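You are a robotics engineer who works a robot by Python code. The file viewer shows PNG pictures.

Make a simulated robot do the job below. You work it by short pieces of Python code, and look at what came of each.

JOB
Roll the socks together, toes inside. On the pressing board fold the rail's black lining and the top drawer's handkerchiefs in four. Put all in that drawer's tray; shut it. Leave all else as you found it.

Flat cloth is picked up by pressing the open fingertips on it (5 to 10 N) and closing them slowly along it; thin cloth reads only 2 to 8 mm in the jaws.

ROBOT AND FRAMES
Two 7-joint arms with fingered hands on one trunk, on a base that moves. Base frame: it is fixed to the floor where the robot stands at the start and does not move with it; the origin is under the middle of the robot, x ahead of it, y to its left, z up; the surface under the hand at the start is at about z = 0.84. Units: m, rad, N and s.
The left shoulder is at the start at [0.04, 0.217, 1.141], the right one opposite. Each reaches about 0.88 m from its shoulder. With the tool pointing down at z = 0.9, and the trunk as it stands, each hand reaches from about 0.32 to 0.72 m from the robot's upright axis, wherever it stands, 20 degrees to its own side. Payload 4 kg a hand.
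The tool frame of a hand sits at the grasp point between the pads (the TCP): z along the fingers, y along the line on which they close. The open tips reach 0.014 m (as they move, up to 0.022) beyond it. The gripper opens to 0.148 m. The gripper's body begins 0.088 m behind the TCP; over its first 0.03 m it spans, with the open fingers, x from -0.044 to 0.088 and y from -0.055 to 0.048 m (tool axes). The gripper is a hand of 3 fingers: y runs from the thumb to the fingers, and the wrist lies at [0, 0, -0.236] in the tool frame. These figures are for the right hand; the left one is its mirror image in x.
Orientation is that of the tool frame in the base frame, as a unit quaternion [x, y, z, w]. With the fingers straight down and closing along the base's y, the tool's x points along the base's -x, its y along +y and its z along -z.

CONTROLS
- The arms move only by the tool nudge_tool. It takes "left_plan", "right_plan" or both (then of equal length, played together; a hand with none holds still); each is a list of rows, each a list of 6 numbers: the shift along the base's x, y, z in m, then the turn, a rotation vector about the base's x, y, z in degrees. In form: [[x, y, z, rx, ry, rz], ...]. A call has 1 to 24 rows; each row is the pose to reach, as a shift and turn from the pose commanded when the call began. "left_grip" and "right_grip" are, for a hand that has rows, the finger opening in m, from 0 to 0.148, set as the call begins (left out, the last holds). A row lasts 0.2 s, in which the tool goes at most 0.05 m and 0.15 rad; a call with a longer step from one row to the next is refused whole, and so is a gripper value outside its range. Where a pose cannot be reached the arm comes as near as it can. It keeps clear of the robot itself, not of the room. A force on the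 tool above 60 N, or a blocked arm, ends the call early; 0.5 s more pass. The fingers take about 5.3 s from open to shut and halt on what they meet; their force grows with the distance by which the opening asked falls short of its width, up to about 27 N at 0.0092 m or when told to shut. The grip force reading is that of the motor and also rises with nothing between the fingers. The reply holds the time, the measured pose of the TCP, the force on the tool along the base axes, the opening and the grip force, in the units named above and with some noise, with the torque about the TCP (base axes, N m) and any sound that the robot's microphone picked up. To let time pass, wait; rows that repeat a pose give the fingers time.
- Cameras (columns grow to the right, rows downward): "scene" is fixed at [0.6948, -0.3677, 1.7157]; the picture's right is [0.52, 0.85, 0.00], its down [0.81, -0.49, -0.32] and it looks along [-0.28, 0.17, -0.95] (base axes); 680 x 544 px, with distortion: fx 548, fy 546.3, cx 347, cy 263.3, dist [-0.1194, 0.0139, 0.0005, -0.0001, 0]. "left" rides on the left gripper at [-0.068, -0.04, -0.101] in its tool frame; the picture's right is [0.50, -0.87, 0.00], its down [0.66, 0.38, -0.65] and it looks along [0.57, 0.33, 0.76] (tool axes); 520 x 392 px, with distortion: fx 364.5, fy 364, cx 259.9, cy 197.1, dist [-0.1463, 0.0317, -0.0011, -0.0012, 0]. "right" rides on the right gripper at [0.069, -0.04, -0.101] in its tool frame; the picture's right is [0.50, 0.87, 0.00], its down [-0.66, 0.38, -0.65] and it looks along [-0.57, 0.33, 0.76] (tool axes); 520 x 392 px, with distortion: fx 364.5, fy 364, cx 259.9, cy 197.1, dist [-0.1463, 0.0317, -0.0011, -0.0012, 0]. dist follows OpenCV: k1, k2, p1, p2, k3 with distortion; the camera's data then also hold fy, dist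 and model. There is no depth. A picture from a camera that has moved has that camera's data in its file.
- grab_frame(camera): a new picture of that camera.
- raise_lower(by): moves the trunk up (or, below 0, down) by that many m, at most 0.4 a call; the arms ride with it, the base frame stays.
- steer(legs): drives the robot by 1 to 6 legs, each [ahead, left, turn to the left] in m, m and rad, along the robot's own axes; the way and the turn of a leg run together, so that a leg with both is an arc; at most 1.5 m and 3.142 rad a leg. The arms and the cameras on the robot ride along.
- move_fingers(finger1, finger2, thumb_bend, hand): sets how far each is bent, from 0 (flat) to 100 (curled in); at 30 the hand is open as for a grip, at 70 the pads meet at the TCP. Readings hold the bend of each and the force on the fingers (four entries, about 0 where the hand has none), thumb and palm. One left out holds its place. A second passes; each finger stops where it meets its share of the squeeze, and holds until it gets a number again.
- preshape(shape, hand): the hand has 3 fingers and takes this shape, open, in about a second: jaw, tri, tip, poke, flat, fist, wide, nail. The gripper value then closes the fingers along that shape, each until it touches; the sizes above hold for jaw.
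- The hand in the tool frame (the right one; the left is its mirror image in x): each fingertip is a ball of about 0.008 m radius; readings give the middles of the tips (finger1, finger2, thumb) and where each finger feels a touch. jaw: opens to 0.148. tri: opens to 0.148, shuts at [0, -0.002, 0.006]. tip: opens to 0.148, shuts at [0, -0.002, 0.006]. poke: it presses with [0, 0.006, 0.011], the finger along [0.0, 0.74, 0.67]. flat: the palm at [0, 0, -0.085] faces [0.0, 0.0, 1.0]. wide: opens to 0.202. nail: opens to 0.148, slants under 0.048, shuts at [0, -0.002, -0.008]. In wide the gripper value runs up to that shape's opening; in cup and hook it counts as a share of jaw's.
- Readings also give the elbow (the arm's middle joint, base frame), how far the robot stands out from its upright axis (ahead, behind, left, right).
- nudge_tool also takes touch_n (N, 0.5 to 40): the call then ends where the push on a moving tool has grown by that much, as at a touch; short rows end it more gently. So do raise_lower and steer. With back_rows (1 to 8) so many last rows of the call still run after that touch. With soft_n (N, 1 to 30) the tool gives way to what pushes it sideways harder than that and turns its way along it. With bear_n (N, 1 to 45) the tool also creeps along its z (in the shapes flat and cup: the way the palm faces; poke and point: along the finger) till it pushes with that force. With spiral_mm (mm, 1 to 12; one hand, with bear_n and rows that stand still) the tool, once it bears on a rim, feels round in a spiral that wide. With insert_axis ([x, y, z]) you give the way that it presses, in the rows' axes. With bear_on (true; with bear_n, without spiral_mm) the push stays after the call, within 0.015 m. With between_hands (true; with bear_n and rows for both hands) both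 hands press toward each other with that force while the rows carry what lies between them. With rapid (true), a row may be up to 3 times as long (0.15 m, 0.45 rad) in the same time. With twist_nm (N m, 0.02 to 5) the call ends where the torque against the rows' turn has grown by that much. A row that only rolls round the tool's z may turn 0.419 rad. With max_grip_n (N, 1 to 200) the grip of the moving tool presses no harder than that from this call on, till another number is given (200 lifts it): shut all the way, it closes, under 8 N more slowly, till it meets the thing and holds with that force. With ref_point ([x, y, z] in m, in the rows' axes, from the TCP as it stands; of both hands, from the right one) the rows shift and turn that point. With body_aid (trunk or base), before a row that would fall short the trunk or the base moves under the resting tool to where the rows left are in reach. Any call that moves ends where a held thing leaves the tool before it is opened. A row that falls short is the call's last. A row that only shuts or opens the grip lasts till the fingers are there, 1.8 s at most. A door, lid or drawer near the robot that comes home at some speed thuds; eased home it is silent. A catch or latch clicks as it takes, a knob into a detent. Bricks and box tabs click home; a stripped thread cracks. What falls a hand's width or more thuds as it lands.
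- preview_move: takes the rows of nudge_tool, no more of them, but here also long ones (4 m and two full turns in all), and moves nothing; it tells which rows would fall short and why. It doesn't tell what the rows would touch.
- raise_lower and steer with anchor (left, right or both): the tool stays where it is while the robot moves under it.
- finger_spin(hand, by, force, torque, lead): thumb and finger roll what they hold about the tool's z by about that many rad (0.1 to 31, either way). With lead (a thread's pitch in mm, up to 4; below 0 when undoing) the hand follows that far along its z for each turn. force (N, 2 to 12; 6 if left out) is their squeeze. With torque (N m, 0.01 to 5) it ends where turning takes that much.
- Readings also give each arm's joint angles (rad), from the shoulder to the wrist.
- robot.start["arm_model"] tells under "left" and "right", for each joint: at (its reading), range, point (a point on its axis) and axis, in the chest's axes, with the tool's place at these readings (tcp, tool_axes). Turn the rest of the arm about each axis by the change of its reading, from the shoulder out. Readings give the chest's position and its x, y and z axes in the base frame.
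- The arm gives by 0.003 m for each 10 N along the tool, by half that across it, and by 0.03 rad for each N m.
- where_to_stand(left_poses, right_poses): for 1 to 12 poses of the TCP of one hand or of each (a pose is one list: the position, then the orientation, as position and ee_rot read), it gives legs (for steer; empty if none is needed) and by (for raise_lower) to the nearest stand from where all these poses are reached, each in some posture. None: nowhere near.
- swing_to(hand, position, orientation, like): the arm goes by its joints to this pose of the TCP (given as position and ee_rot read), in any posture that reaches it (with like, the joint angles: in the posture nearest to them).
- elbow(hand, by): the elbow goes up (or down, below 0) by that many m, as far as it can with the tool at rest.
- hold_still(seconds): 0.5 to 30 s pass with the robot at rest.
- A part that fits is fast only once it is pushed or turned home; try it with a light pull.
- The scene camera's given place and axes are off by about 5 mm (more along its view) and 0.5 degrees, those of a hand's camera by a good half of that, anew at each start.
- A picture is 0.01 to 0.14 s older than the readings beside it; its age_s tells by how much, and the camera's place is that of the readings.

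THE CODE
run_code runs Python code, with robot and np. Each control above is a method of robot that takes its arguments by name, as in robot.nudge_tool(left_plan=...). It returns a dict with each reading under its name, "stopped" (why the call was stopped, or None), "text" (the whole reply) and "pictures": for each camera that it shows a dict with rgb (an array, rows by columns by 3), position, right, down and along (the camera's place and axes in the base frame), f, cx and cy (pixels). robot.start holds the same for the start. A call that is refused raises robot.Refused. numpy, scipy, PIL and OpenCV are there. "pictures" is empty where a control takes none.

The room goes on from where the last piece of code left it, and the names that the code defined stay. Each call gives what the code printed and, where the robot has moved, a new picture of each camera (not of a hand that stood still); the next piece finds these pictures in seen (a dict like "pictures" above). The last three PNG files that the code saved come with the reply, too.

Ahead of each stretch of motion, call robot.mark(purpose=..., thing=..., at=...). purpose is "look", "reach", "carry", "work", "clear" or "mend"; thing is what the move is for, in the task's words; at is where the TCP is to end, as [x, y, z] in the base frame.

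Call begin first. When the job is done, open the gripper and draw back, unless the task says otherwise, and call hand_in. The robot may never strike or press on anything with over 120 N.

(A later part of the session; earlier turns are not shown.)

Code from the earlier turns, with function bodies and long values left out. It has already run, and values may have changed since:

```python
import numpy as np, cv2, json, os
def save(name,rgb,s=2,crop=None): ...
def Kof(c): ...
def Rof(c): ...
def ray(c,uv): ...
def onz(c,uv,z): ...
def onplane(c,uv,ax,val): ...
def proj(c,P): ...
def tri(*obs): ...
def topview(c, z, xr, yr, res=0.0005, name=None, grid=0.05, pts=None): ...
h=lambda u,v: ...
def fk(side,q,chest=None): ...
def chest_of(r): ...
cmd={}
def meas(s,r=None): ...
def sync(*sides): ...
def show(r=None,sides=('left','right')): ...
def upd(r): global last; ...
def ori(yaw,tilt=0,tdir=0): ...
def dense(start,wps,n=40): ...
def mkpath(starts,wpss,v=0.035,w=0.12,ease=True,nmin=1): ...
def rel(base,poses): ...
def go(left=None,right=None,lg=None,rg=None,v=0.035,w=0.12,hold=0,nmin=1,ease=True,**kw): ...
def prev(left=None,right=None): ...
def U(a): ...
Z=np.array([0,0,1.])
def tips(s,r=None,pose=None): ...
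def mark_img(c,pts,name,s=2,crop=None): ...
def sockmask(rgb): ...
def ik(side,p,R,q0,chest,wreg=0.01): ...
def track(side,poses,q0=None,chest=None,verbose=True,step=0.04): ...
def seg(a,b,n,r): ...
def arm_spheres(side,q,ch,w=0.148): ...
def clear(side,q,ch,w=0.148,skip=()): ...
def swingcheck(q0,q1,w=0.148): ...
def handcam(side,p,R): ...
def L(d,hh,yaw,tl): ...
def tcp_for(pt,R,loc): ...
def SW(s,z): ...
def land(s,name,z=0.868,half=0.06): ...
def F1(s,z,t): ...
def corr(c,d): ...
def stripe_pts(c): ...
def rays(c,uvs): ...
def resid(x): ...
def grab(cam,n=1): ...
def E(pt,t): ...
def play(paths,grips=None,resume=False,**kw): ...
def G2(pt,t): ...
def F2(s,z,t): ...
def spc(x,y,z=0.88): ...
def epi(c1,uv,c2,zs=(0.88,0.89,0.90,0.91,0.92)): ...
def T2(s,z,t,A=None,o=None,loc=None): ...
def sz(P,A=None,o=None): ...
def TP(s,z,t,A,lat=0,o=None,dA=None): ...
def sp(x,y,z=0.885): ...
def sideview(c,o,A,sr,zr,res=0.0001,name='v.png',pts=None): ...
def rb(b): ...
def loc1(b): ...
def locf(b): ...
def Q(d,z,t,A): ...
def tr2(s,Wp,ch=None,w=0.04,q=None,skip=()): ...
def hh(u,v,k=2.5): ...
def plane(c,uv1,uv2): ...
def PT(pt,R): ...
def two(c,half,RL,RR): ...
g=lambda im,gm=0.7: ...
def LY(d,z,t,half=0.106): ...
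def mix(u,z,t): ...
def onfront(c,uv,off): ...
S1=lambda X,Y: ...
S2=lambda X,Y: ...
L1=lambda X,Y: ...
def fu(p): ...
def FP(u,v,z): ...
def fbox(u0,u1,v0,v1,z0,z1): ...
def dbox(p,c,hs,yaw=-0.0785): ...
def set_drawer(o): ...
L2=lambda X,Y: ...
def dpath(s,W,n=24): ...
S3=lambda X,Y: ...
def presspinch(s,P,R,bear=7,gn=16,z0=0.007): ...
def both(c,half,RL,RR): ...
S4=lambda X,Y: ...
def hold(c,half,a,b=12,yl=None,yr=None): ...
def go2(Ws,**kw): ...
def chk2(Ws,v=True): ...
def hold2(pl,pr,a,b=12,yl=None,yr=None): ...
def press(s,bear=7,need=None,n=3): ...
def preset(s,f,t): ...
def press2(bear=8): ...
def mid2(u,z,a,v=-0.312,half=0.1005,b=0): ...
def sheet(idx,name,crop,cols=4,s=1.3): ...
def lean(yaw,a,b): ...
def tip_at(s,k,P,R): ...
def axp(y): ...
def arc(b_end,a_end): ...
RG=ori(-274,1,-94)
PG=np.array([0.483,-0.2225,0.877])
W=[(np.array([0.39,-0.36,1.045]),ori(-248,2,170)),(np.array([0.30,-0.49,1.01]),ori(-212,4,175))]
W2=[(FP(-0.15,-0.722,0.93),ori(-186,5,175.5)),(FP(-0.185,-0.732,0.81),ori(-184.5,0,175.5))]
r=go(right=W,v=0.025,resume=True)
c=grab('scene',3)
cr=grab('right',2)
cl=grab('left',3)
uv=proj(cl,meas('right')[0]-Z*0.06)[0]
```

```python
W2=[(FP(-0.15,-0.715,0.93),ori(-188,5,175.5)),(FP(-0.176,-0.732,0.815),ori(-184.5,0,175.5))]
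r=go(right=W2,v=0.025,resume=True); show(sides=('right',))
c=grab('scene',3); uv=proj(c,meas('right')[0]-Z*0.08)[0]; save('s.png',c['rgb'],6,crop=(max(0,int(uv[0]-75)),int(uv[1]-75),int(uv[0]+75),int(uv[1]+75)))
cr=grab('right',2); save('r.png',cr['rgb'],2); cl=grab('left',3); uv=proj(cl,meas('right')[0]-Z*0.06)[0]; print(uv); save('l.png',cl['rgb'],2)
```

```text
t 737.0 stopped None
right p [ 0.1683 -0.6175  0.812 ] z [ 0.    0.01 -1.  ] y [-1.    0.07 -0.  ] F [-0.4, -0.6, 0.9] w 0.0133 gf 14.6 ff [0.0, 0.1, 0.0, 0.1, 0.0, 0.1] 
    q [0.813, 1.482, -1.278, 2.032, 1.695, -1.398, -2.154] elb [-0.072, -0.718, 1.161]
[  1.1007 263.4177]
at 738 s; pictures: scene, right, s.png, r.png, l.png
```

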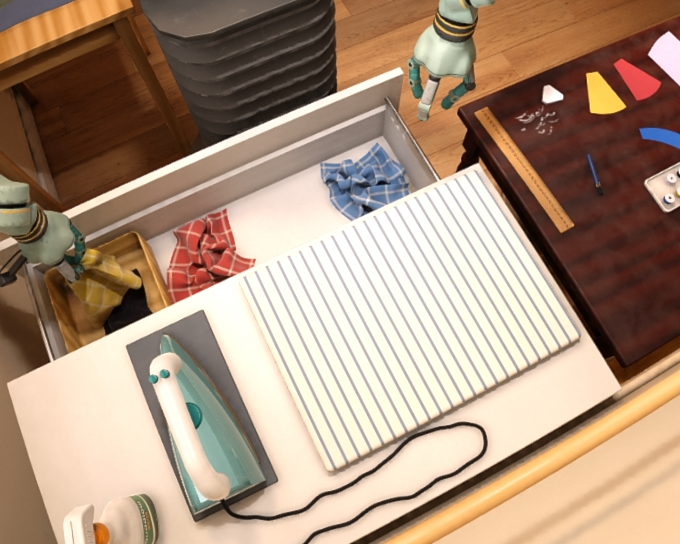

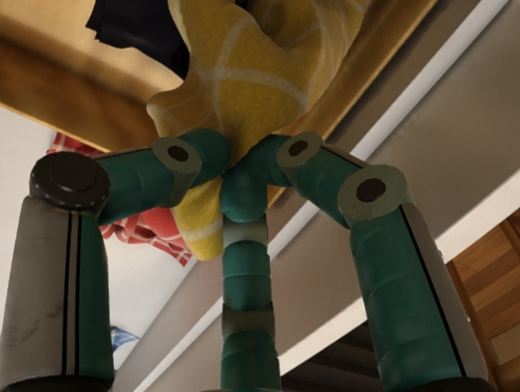

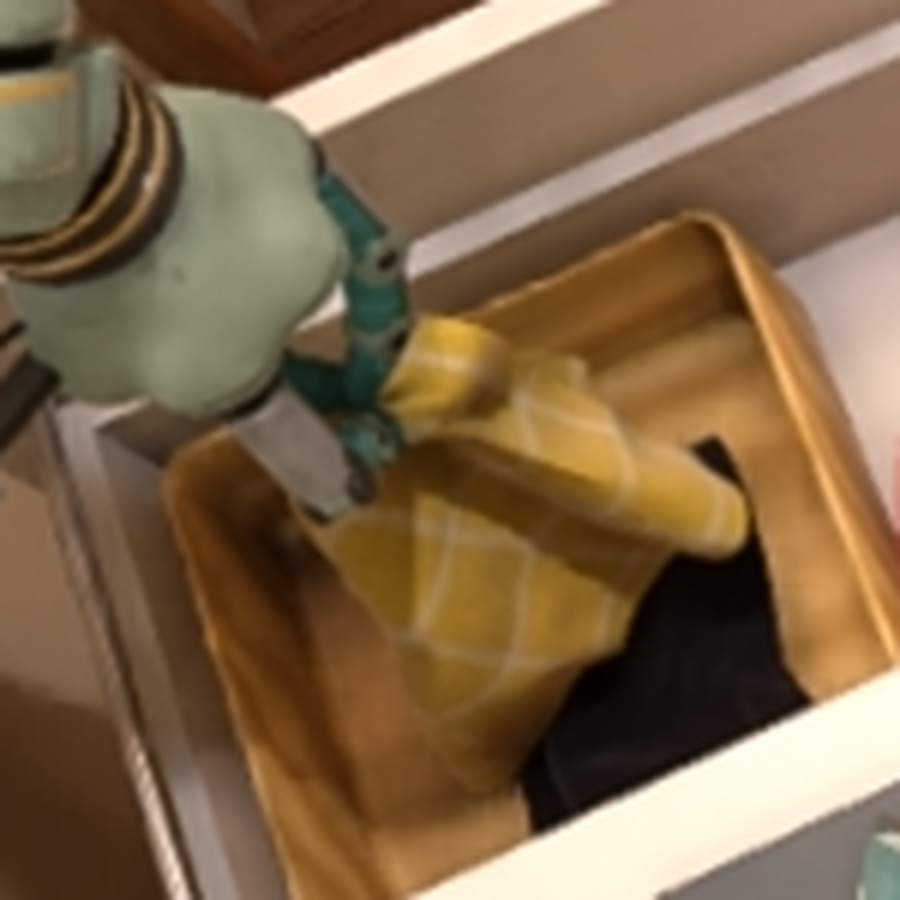

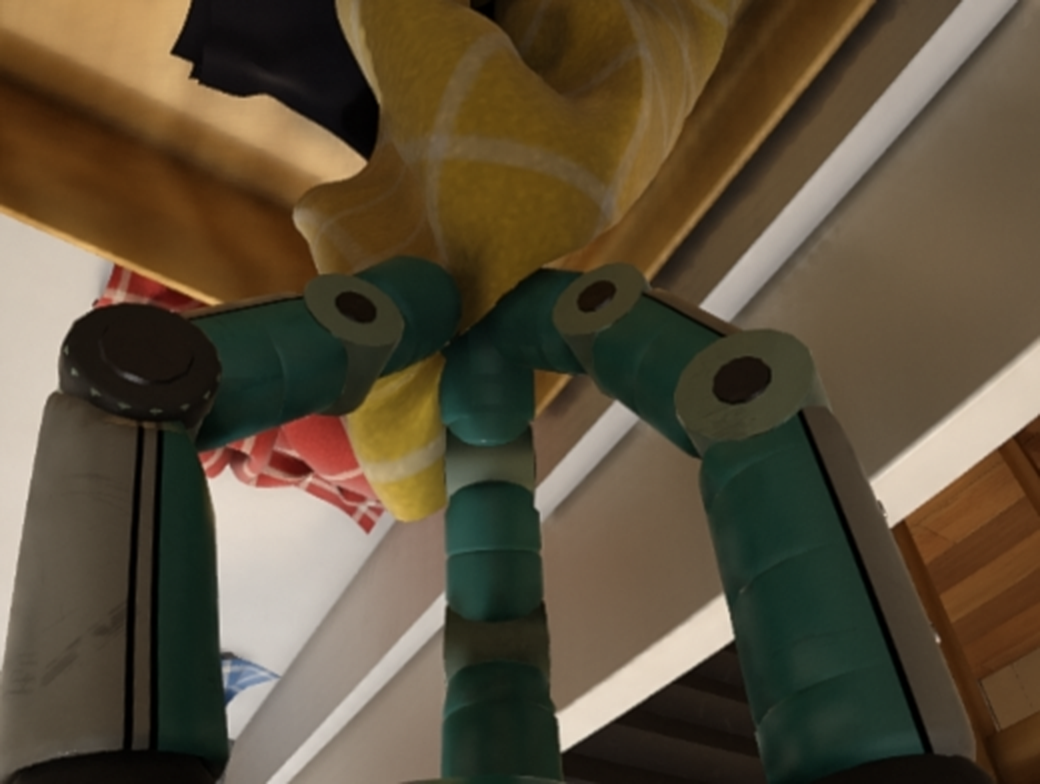

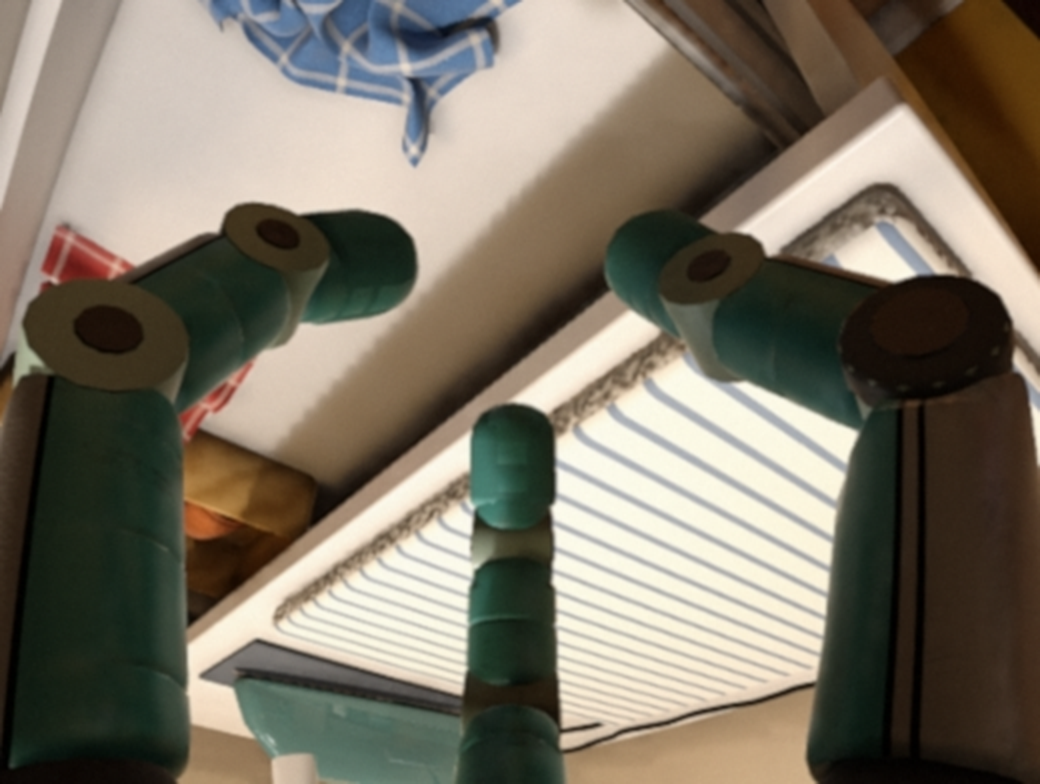

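```python
VT2=-0.735
WL_=[(FP(u,VT2,z),lean(-184.5,a,0)) for u,z,a in [(-0.170,0.792,0),(-0.148,0.775,0),(-0.118,0.755,1),(-0.094,0.725,3),(-0.079,0.695,5),(-0.074,0.674,6)]]
tr2('right',WL_,w=0)
r=go(right=WL_,v=0.012,resume=True); show(sides=('right',))
c=grab('scene',3); save('s.png',c['rgb'],6,crop=(30,210,190,360))
cr=grab('right',2); save('r.png',cr['rgb'],2)
```

```text
[ 0.17 -0.62  0.79] err 0.000 0.0 q [ 0.79  1.43 -1.29  1.96  1.66 -1.37 -2.17] elb [-0.06 -0.71  1.15] wr [ 0.17 -0.62  1.03]
       [('panel', 0.061), ('dright', 0.087), ('dfront', 0.087)]
[ 0.2  -0.62  0.78] err 0.000 0.0 q [ 0.8   1.36 -1.29  1.87  1.66 -1.38 -2.2 ] elb [-0.04 -0.71  1.13] wr [ 0.2  -0.62  1.01]
       [('dright', 0.076), ('panel', 0.082), ('trayF', 0.093)]
[ 0.23 -0.62  0.76] err 0.000 0.0 q [ 0.8   1.27 -1.29  1.75  1.64 -1.36 -2.25] elb [-0.02 -0.7   1.11] wr [ 0.22 -0.62  0.99]
       [('top', 0.061), ('dright', 0.066), ('trayR', 0.088)]
[ 0.25 -0.63  0.72] err 0.000 0.0 q [ 0.77  1.19 -1.28  1.63  1.58 -1.28 -2.31] elb [-0.   -0.69  1.09] wr [ 0.24 -0.62  0.96]
       [('top', 0.038), ('dright', 0.059), ('trayR', 0.065)]
[ 0.27 -0.63  0.7 ] err 0.000 0.0 q [ 0.73  1.13 -1.28  1.53  1.51 -1.18 -2.37] elb [ 0.01 -0.68  1.07] wr [ 0.25 -0.62  0.93]
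       [('top', 0.027), ('dright', 0.04), ('trayR', 0.049)]
[ 0.27 -0.63  0.67] err 0.000 0.0 q [ 0.71  1.09 -1.28  1.46  1.47 -1.12 -2.4 ] elb [ 0.01 -0.67  1.06] wr [ 0.25 -0.63  0.91]
       [('dright', 0.026), ('dfloor', 0.032), ('top', 0.032)]
t 741.5 stopped None
right p [ 0.2696 -0.6282  0.6708] z [ 0.11 -0.   -0.99] y [-0.99  0.08 -0.11] F [0.4, -1.2, 1.5] w 0.0133 gf 14.8 ff [0.0, 0.0, 0.0, 0.1, 0.0, 0.1] 
    q [0.686, 1.103, -1.264, 1.478, 1.464, -1.107, -2.41] elb [0.009, -0.676, 1.055]
at 741 s; pictures: scene, right, s.png, r.png
```

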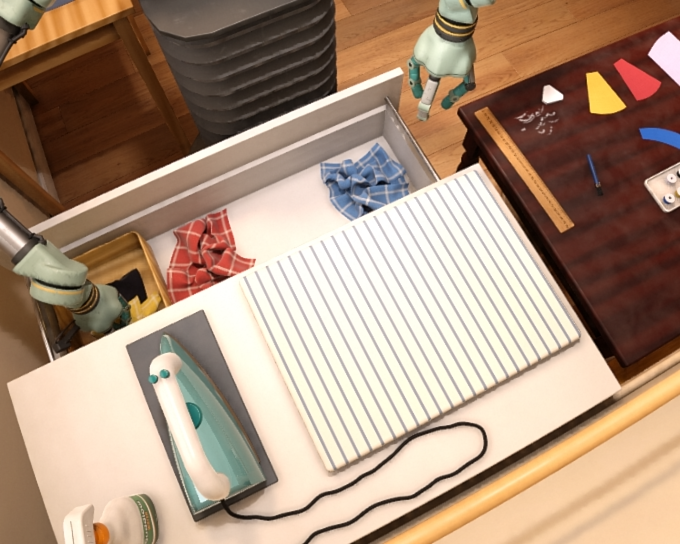

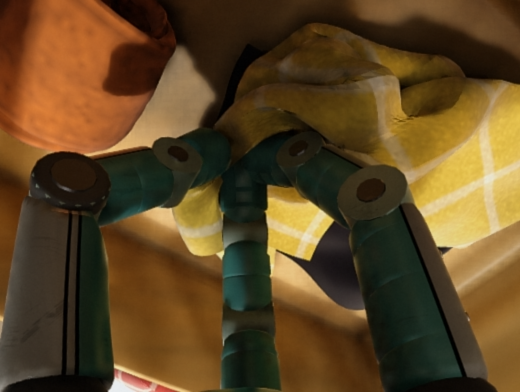

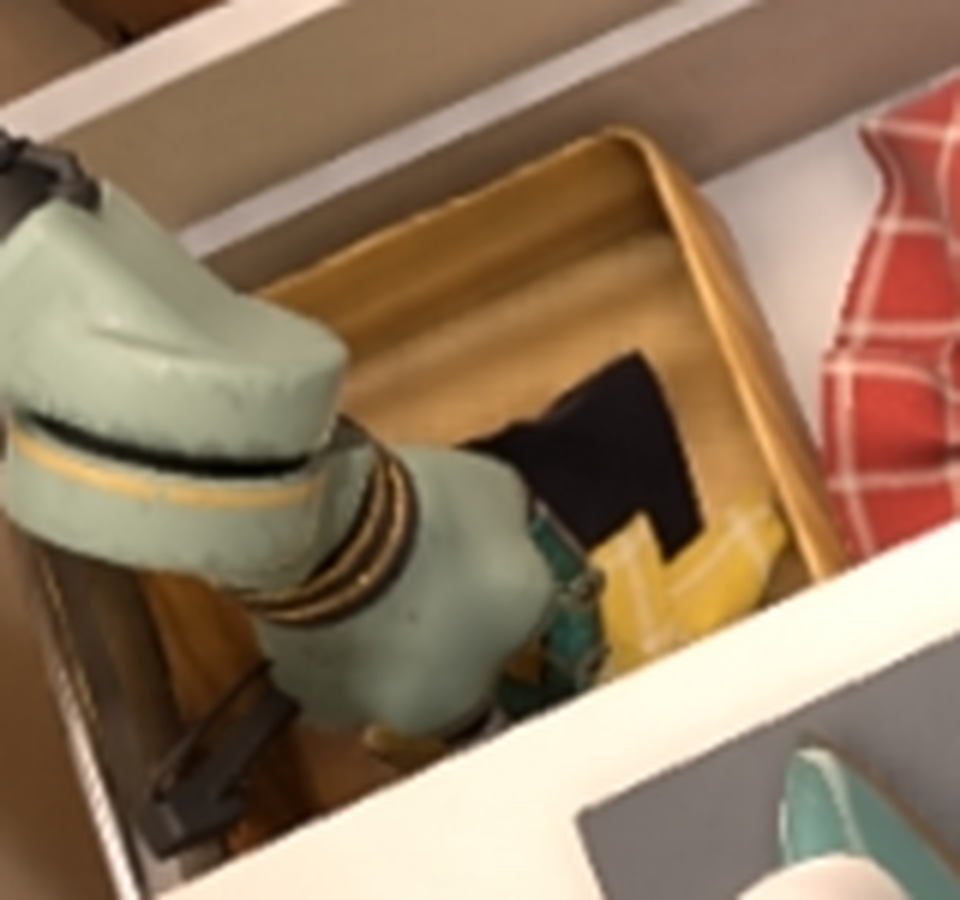

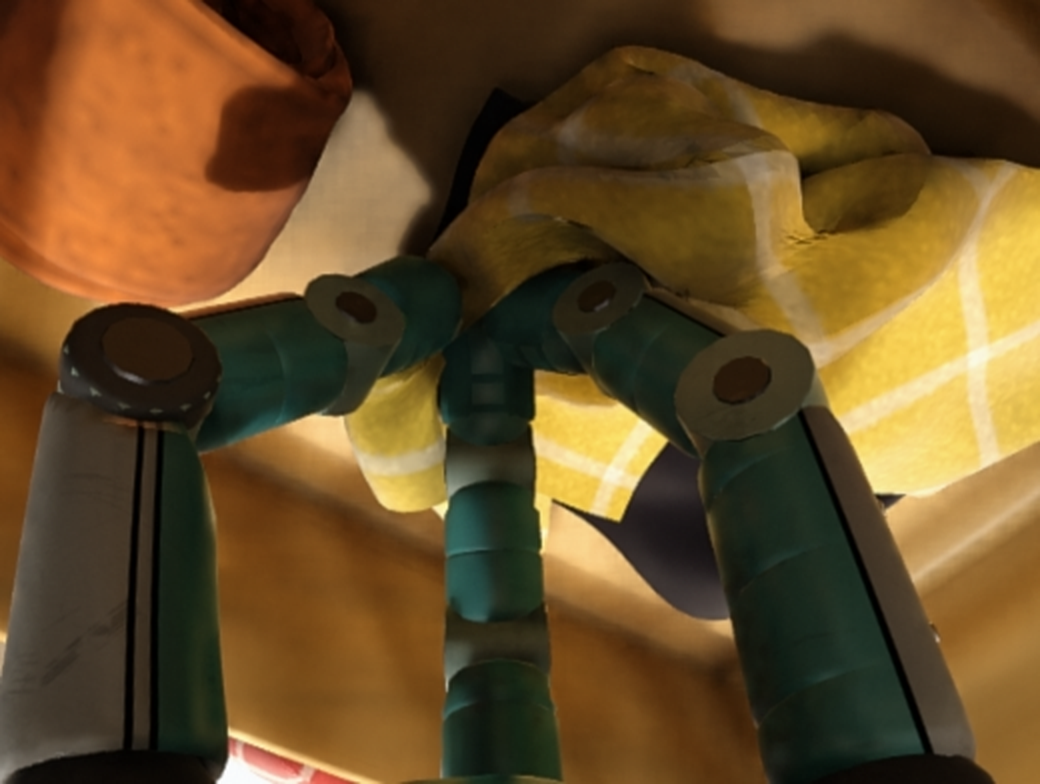

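```python
topview(cr,0.655,(0.10,0.36),(-0.74,-0.50),0.0003,'t.png',grid=0.02,pts=tips('right'))
topview(c,0.655,(0.10,0.36),(-0.74,-0.50),0.0003,'t2.png',grid=0.02,pts=tips('right'))
for u,v in [(-0.233,-0.64),(-0.233,-0.829),(0.063,-0.64),(-0.015,-0.73)]: print(FP(u,v,0))
```

```text
[ 0.1195 -0.5197  0.    ]
[ 0.1047 -0.7082  0.    ]
[ 0.4146 -0.543   0.    ]
[ 0.3298 -0.6266  0.    ]
at 741 s; pictures: t.png, t2.png
```

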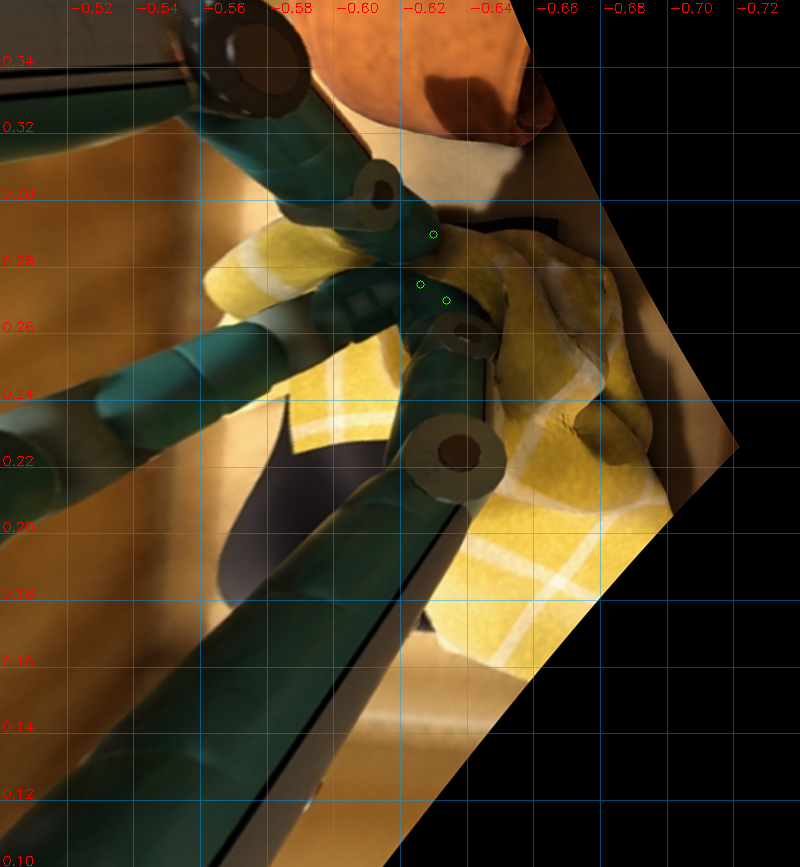

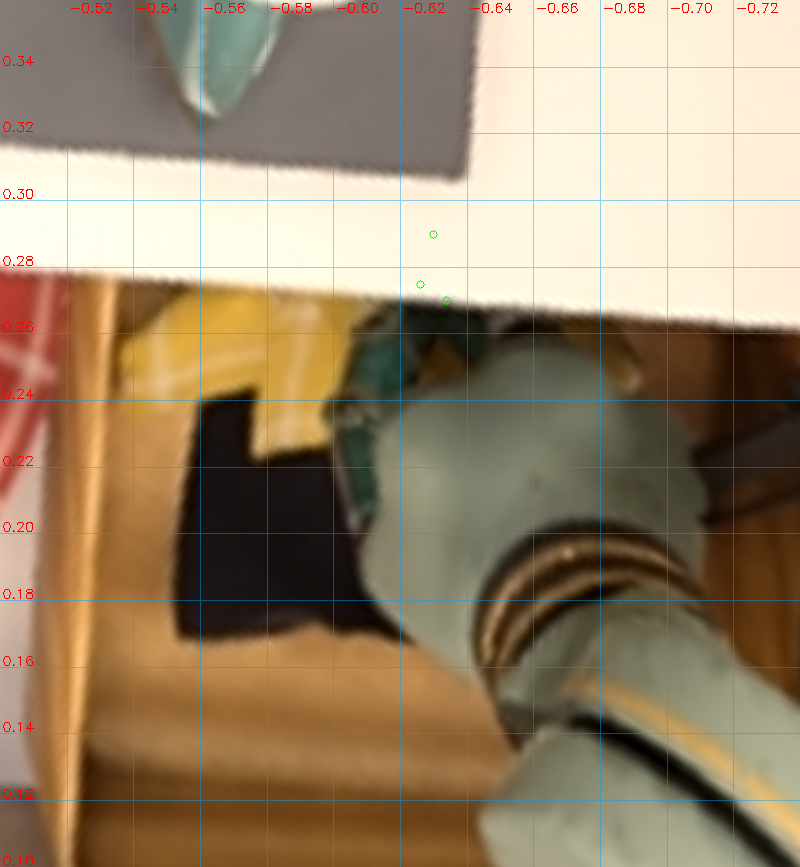

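```python
W=[(FP(-0.090,VT2,0.72),lean(-184.5,4,0)),(FP(-0.125,VT2,0.80),lean(-184.5,2,0)),(FP(-0.135,-0.725,0.90),lean(-190,3,0)),(FP(-0.125,-0.62,0.99),lean(-215,3,0)),(FP(-0.11,-0.42,0.99),lean(-255,2,0)),(FP(-0.10,-0.28,0.97),lean(-274.5,0,0))]
tr2('right',W,w=0); print(prev(right=W)['text'][:30])
robot.mark(purpose='mend',thing='yellow handkerchief',at=list(map(float,FP(0.2,-0.26,0.89))))
r=go(right=W,v=0.03,resume=True); show(sides=('right',))
c=grab('scene',3); save('s.png',c['rgb'],3,crop=(30,100,430,380))
cr=grab('right',2); cl=grab('left',3); save('l.png',cl['rgb'],2)
```

```text
[ 0.25 -0.63  0.72] err 0.000 0.0 q [ 0.75  1.18 -1.27  1.62  1.55 -1.25 -2.32] elb [-0.   -0.69  1.08] wr [ 0.24 -0.62  0.96]
       [('top', 0.036), ('dright', 0.059), ('trayR', 0.062)]
[ 0.22 -0.62  0.8 ] err 0.000 0.0 q [ 0.84  1.35 -1.25  1.86  1.7  -1.44 -2.19] elb [-0.04 -0.71  1.13] wr [ 0.21 -0.62  1.04]
       [('top', 0.072), ('dright', 0.092), ('wall', 0.095)]
[ 0.21 -0.61  0.9 ] err 0.000 0.0 q [ 1.01  1.46 -1.17  2.04  1.93 -1.7  -1.95] elb [-0.06 -0.72  1.17] wr [ 0.2  -0.61  1.14]
       [('wall', 0.086), ('top', 0.123), ('iron', 0.132)]
[ 0.23 -0.51  0.99] err 0.000 0.0 q [ 1.39  1.25 -1.25  2.23  2.29 -2.1  -0.93] elb [ 0.02 -0.7   1.18] wr [ 0.22 -0.51  1.23]
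       [('wall', 0.108), ('iron', 0.159), ('top', 0.177)]
[ 0.26 -0.31  0.99] err 0.000 0.0 q [ 1.62  0.68 -1.53  2.22  2.25 -1.96  0.27] elb [ 0.19 -0.58  1.21] wr [ 0.25 -0.31  1.23]
       [('board', 0.163), ('top', 0.168), ('iron', 0.191)]
[ 0.28 -0.17  0.97] err 0.000 0.0 q [ 1.64  0.27 -1.62  1.96  2.2  -1.84  0.69] elb [ 0.26 -0.45  1.22] wr [ 0.28 -0.17  1.21]
       [('board', 0.141), ('top', 0.145), ('panel', 0.207)]
every row is in reach
right fingertips at the last pose, as now bent (base frame): [[0.274, -0.173, 0.962], [0.283, -0.176, 0.962], [0.279, -0.192, 0.964]]
every row is in reach
right fi
t 749.6 stopped None
right p [ 0.2807 -0.1714  0.9665] z [ 0.  0. -1.] y [0.07 1.   0.  ] F [-0.3, -1.0, 0.7] w 0.0115 gf 14.5 ff [0.0, 0.0, 0.1, 0.1, 0.1, 0.0] 
    q [1.616, 0.272, -1.599, 1.979, 2.189, -1.862, 0.719] elb [0.26, -0.452, 1.212]
at 753 s; pictures: scene, right, s.png, l.png
```

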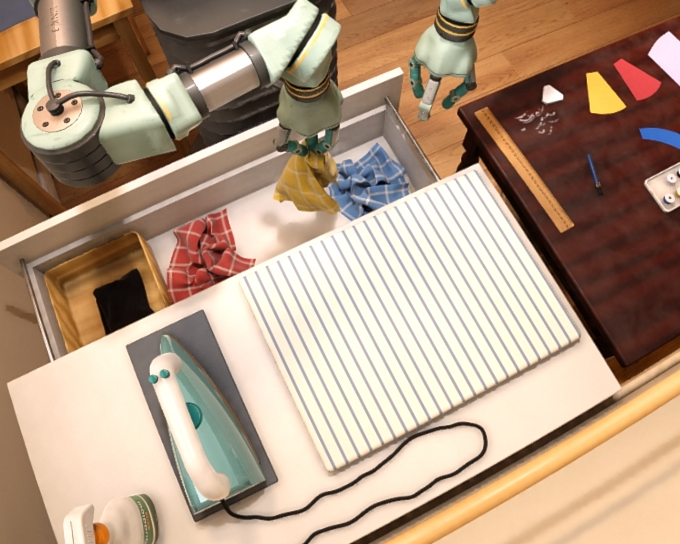

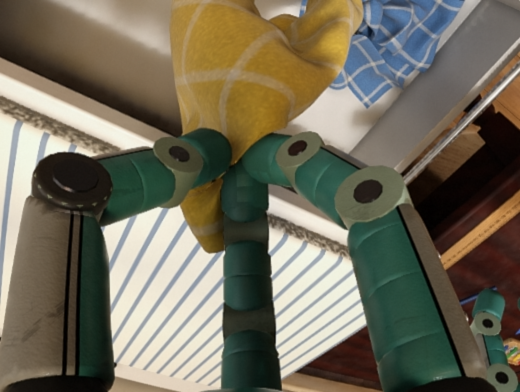

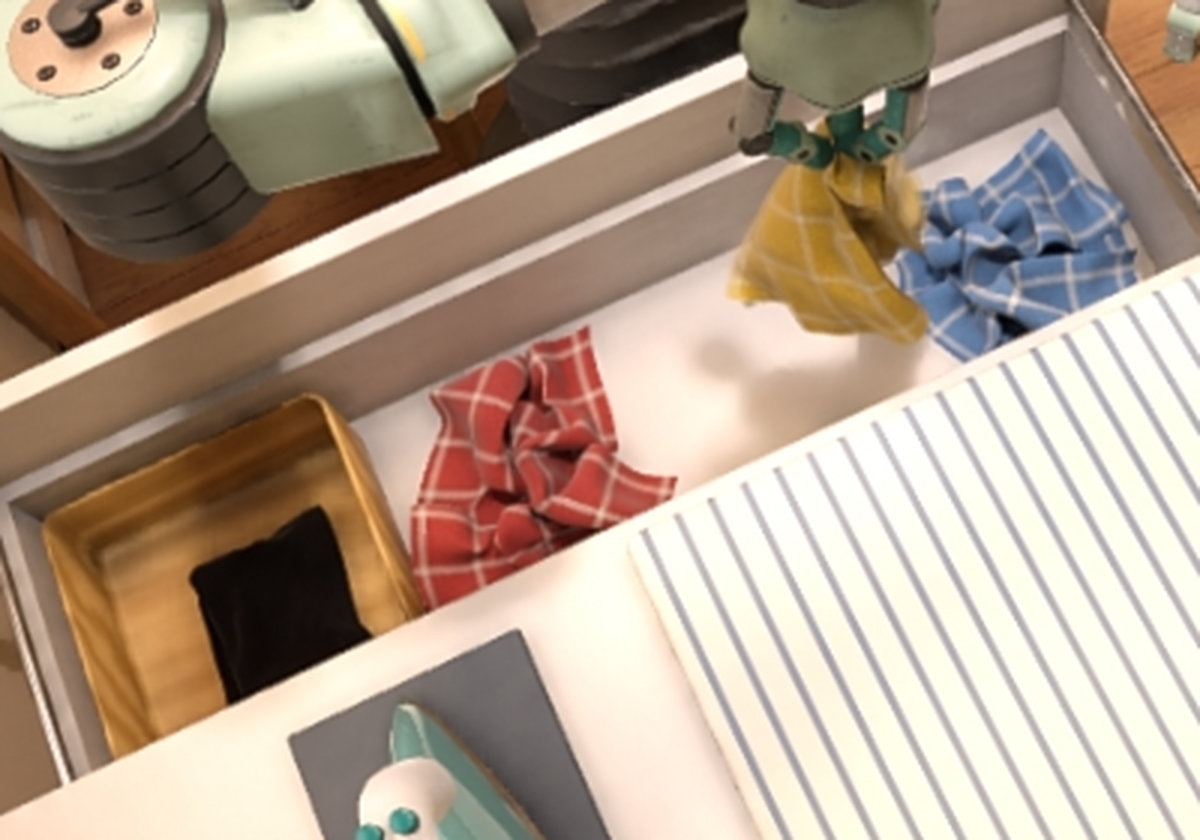

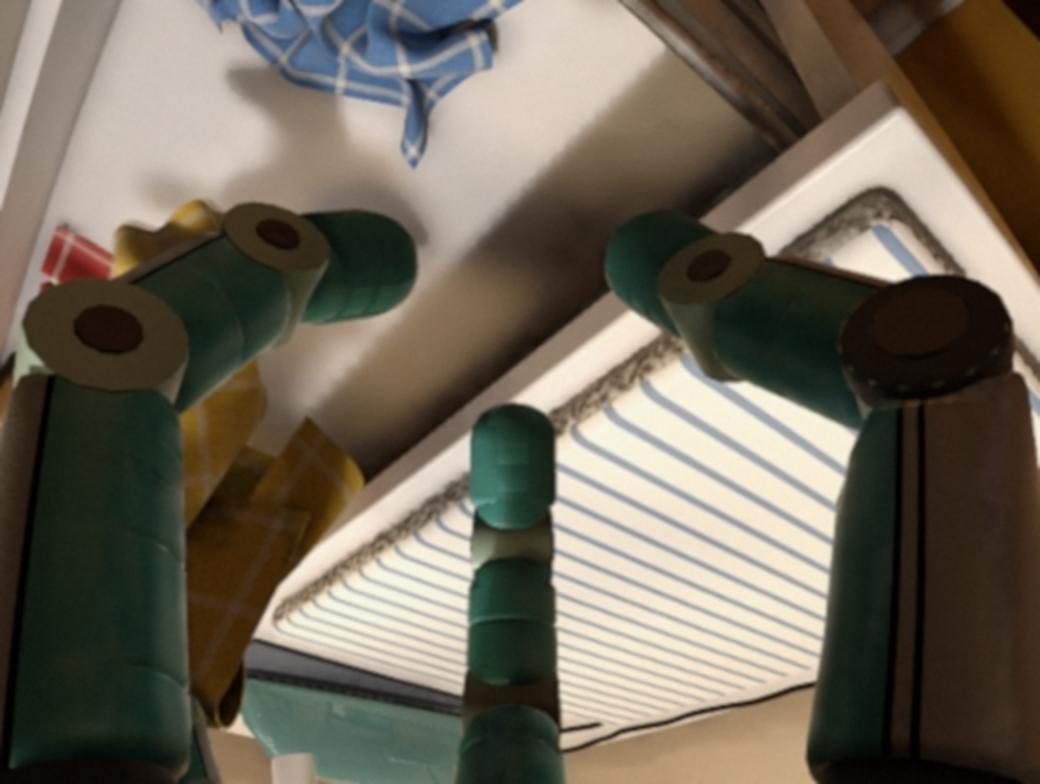

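```python
W=[(FP(u,-0.28,z),lean(-274.5,a,0)) for u,z,a in [(-0.02,0.95,3),(0.08,0.925,10),(0.15,0.905,17),(0.20,0.892,22)]]
print(prev(right=W)['text'][:30])
r=go(right=W,v=0.022,resume=True); show(sides=('right',))
c=grab('scene',3); save('s.png',c['rgb'],4,crop=(230,150,480,400))
topview(c,0.868,(0.33,0.68),(-0.40,0.02),0.0004,'t.png',grid=0.05,pts=tips('right'))
cr=grab('right',2); cl=grab('left',3); save('l.png',cl['rgb'],4,crop=(130,220,420,392))
```

```text
every row is in reach
right fingertips at the last pose, as now bent (base frame): [[0.575, -0.196, 0.881], [0.584, -0.2, 0.884], [0.579, -0.215, 0.885]]
every row is in reach
right fi
t 756.7 stopped None
right p [ 0.5801 -0.1958  0.8881] z [ 0.38 -0.03 -0.93] y [ 0.08  1.   -0.  ] F [0.6, -1.4, 1.7] w 0.0119 gf 14.9 ff [0.0, 0.0, 0.0, 0.1, 0.1, 0.0] 
    q [1.349, 0.021, -1.398, 0.883, 1.449, -1.548, -0.232] elb [0.265, -0.361, 1.122]
at 757 s; pictures: scene, right, s.png, t.png, l.png
```

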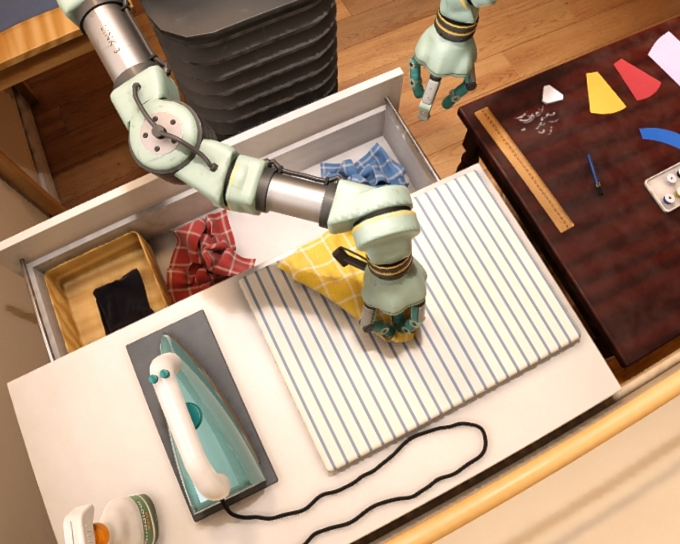

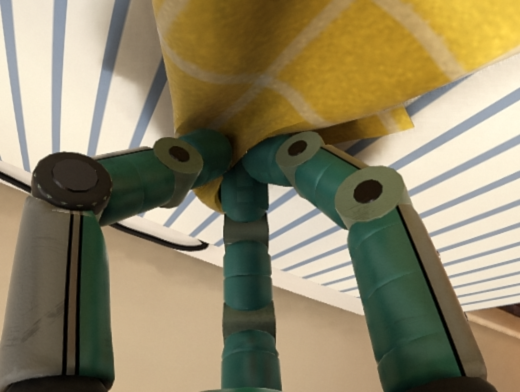

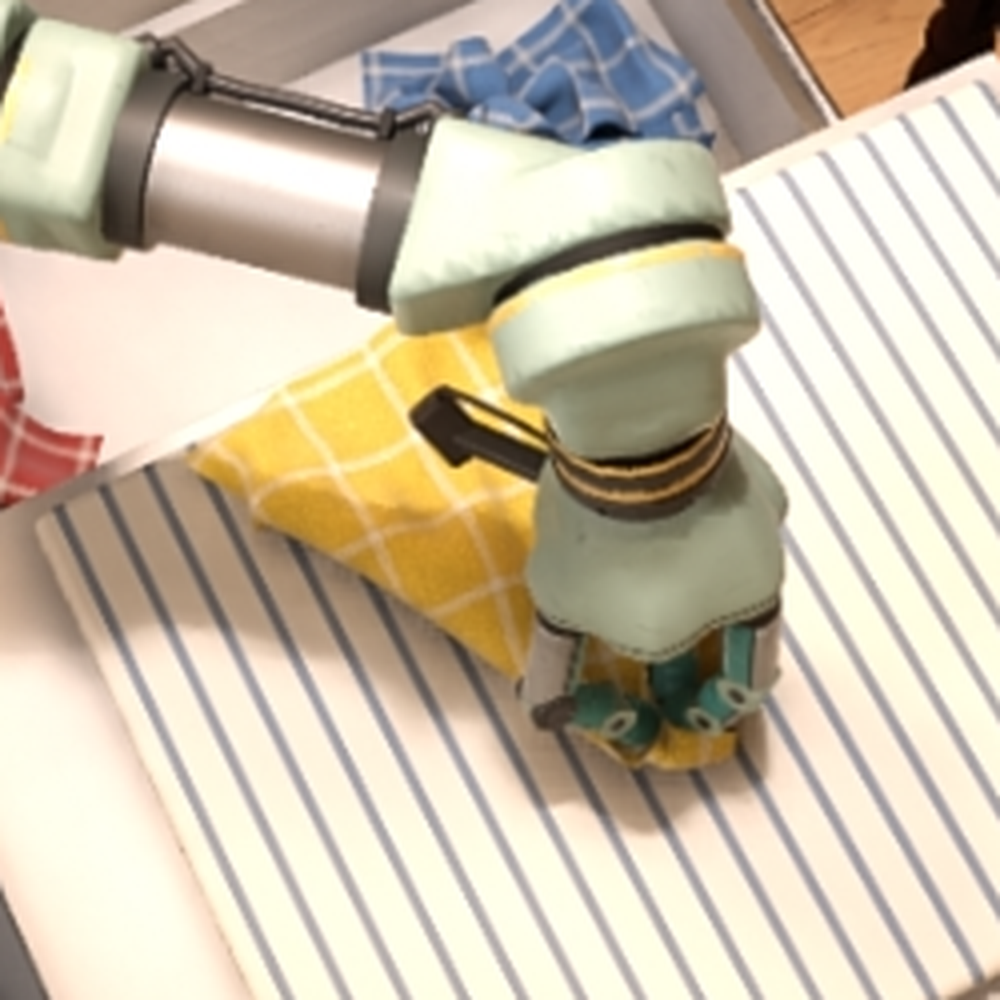

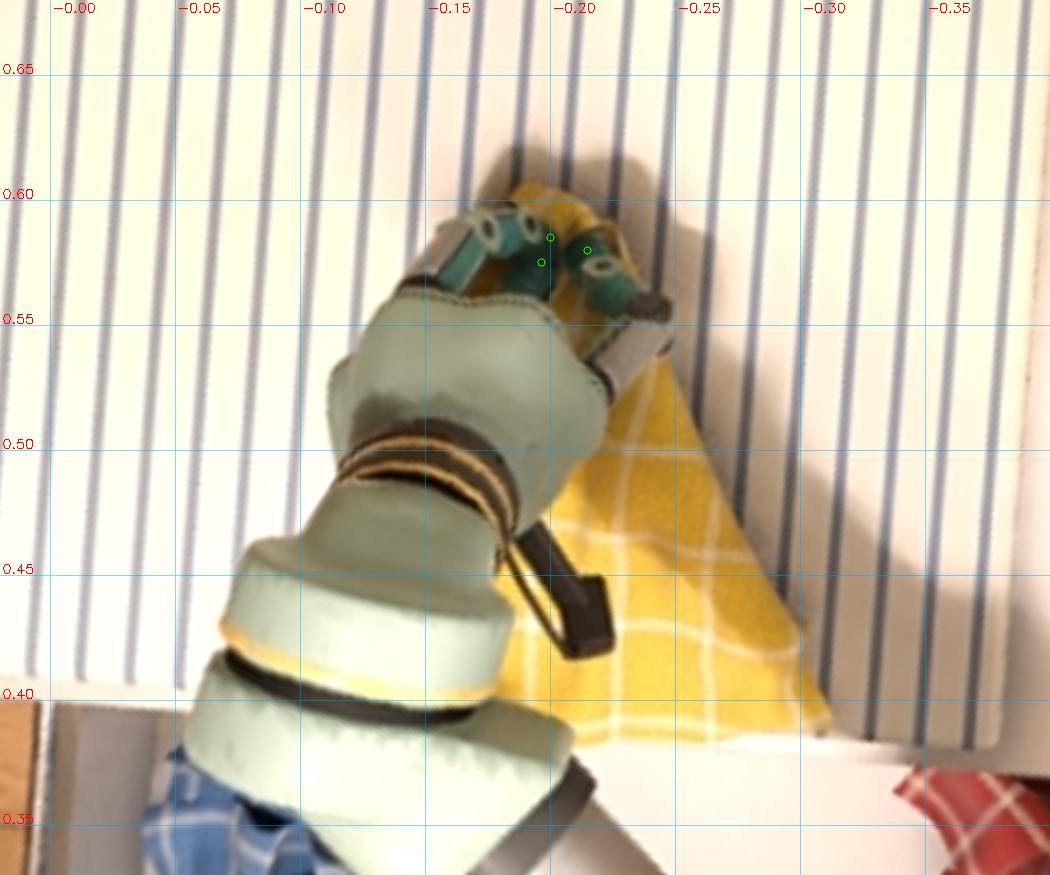

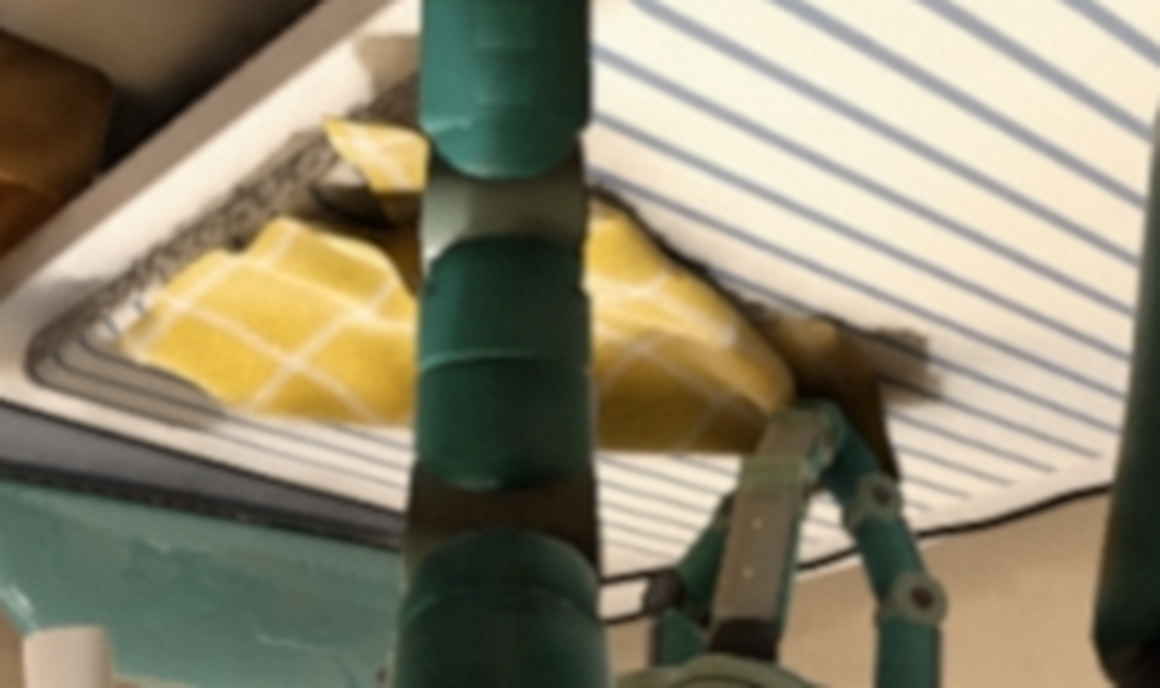

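```python
r=go(right=[cmd['right']],rg=0.042,hold=1,resume=True)
W=[(cmd['right'][0]+np.array([-0.01,0,0.04]),lean(-274.5,20,0)),(np.array([0.50,-0.28,0.96]),lean(-265,8,-3)),(np.array([0.42,-0.335,0.955]),lean(-255,2,-5))]
robot.mark(purpose='mend',thing='yellow handkerchief',at=[0.42,-0.335,0.955])
r=go(right=W,v=0.03,resume=True); show(sides=('right',))
c=grab('scene',3); save('s.png',c['rgb'],4,crop=(230,150,480,400))
topview(c,0.868,(0.33,0.68),(-0.40,0.02),0.0004,'t.png',grid=0.05,pts=tips('right'))
cr=grab('right',2); cl=grab('left',3); save('r.png',cr['rgb'],2)
```

```text
t 761.8 stopped None
right p [ 0.4195 -0.3357  0.9517] z [ 0.05  0.08 -1.  ] y [-0.26  0.96  0.07] F [0.8, -0.5, 1.1] w 0.0418 gf 0.0 ff [0.0, 0.0, 0.0, 0.0, 0.0, 0.0] 
    q [1.401, 0.578, -1.325, 1.599, 2.098, -1.993, -0.258] elb [0.21, -0.554, 1.151]
at 762 s; pictures: scene, right, s.png, t.png, r.png
```

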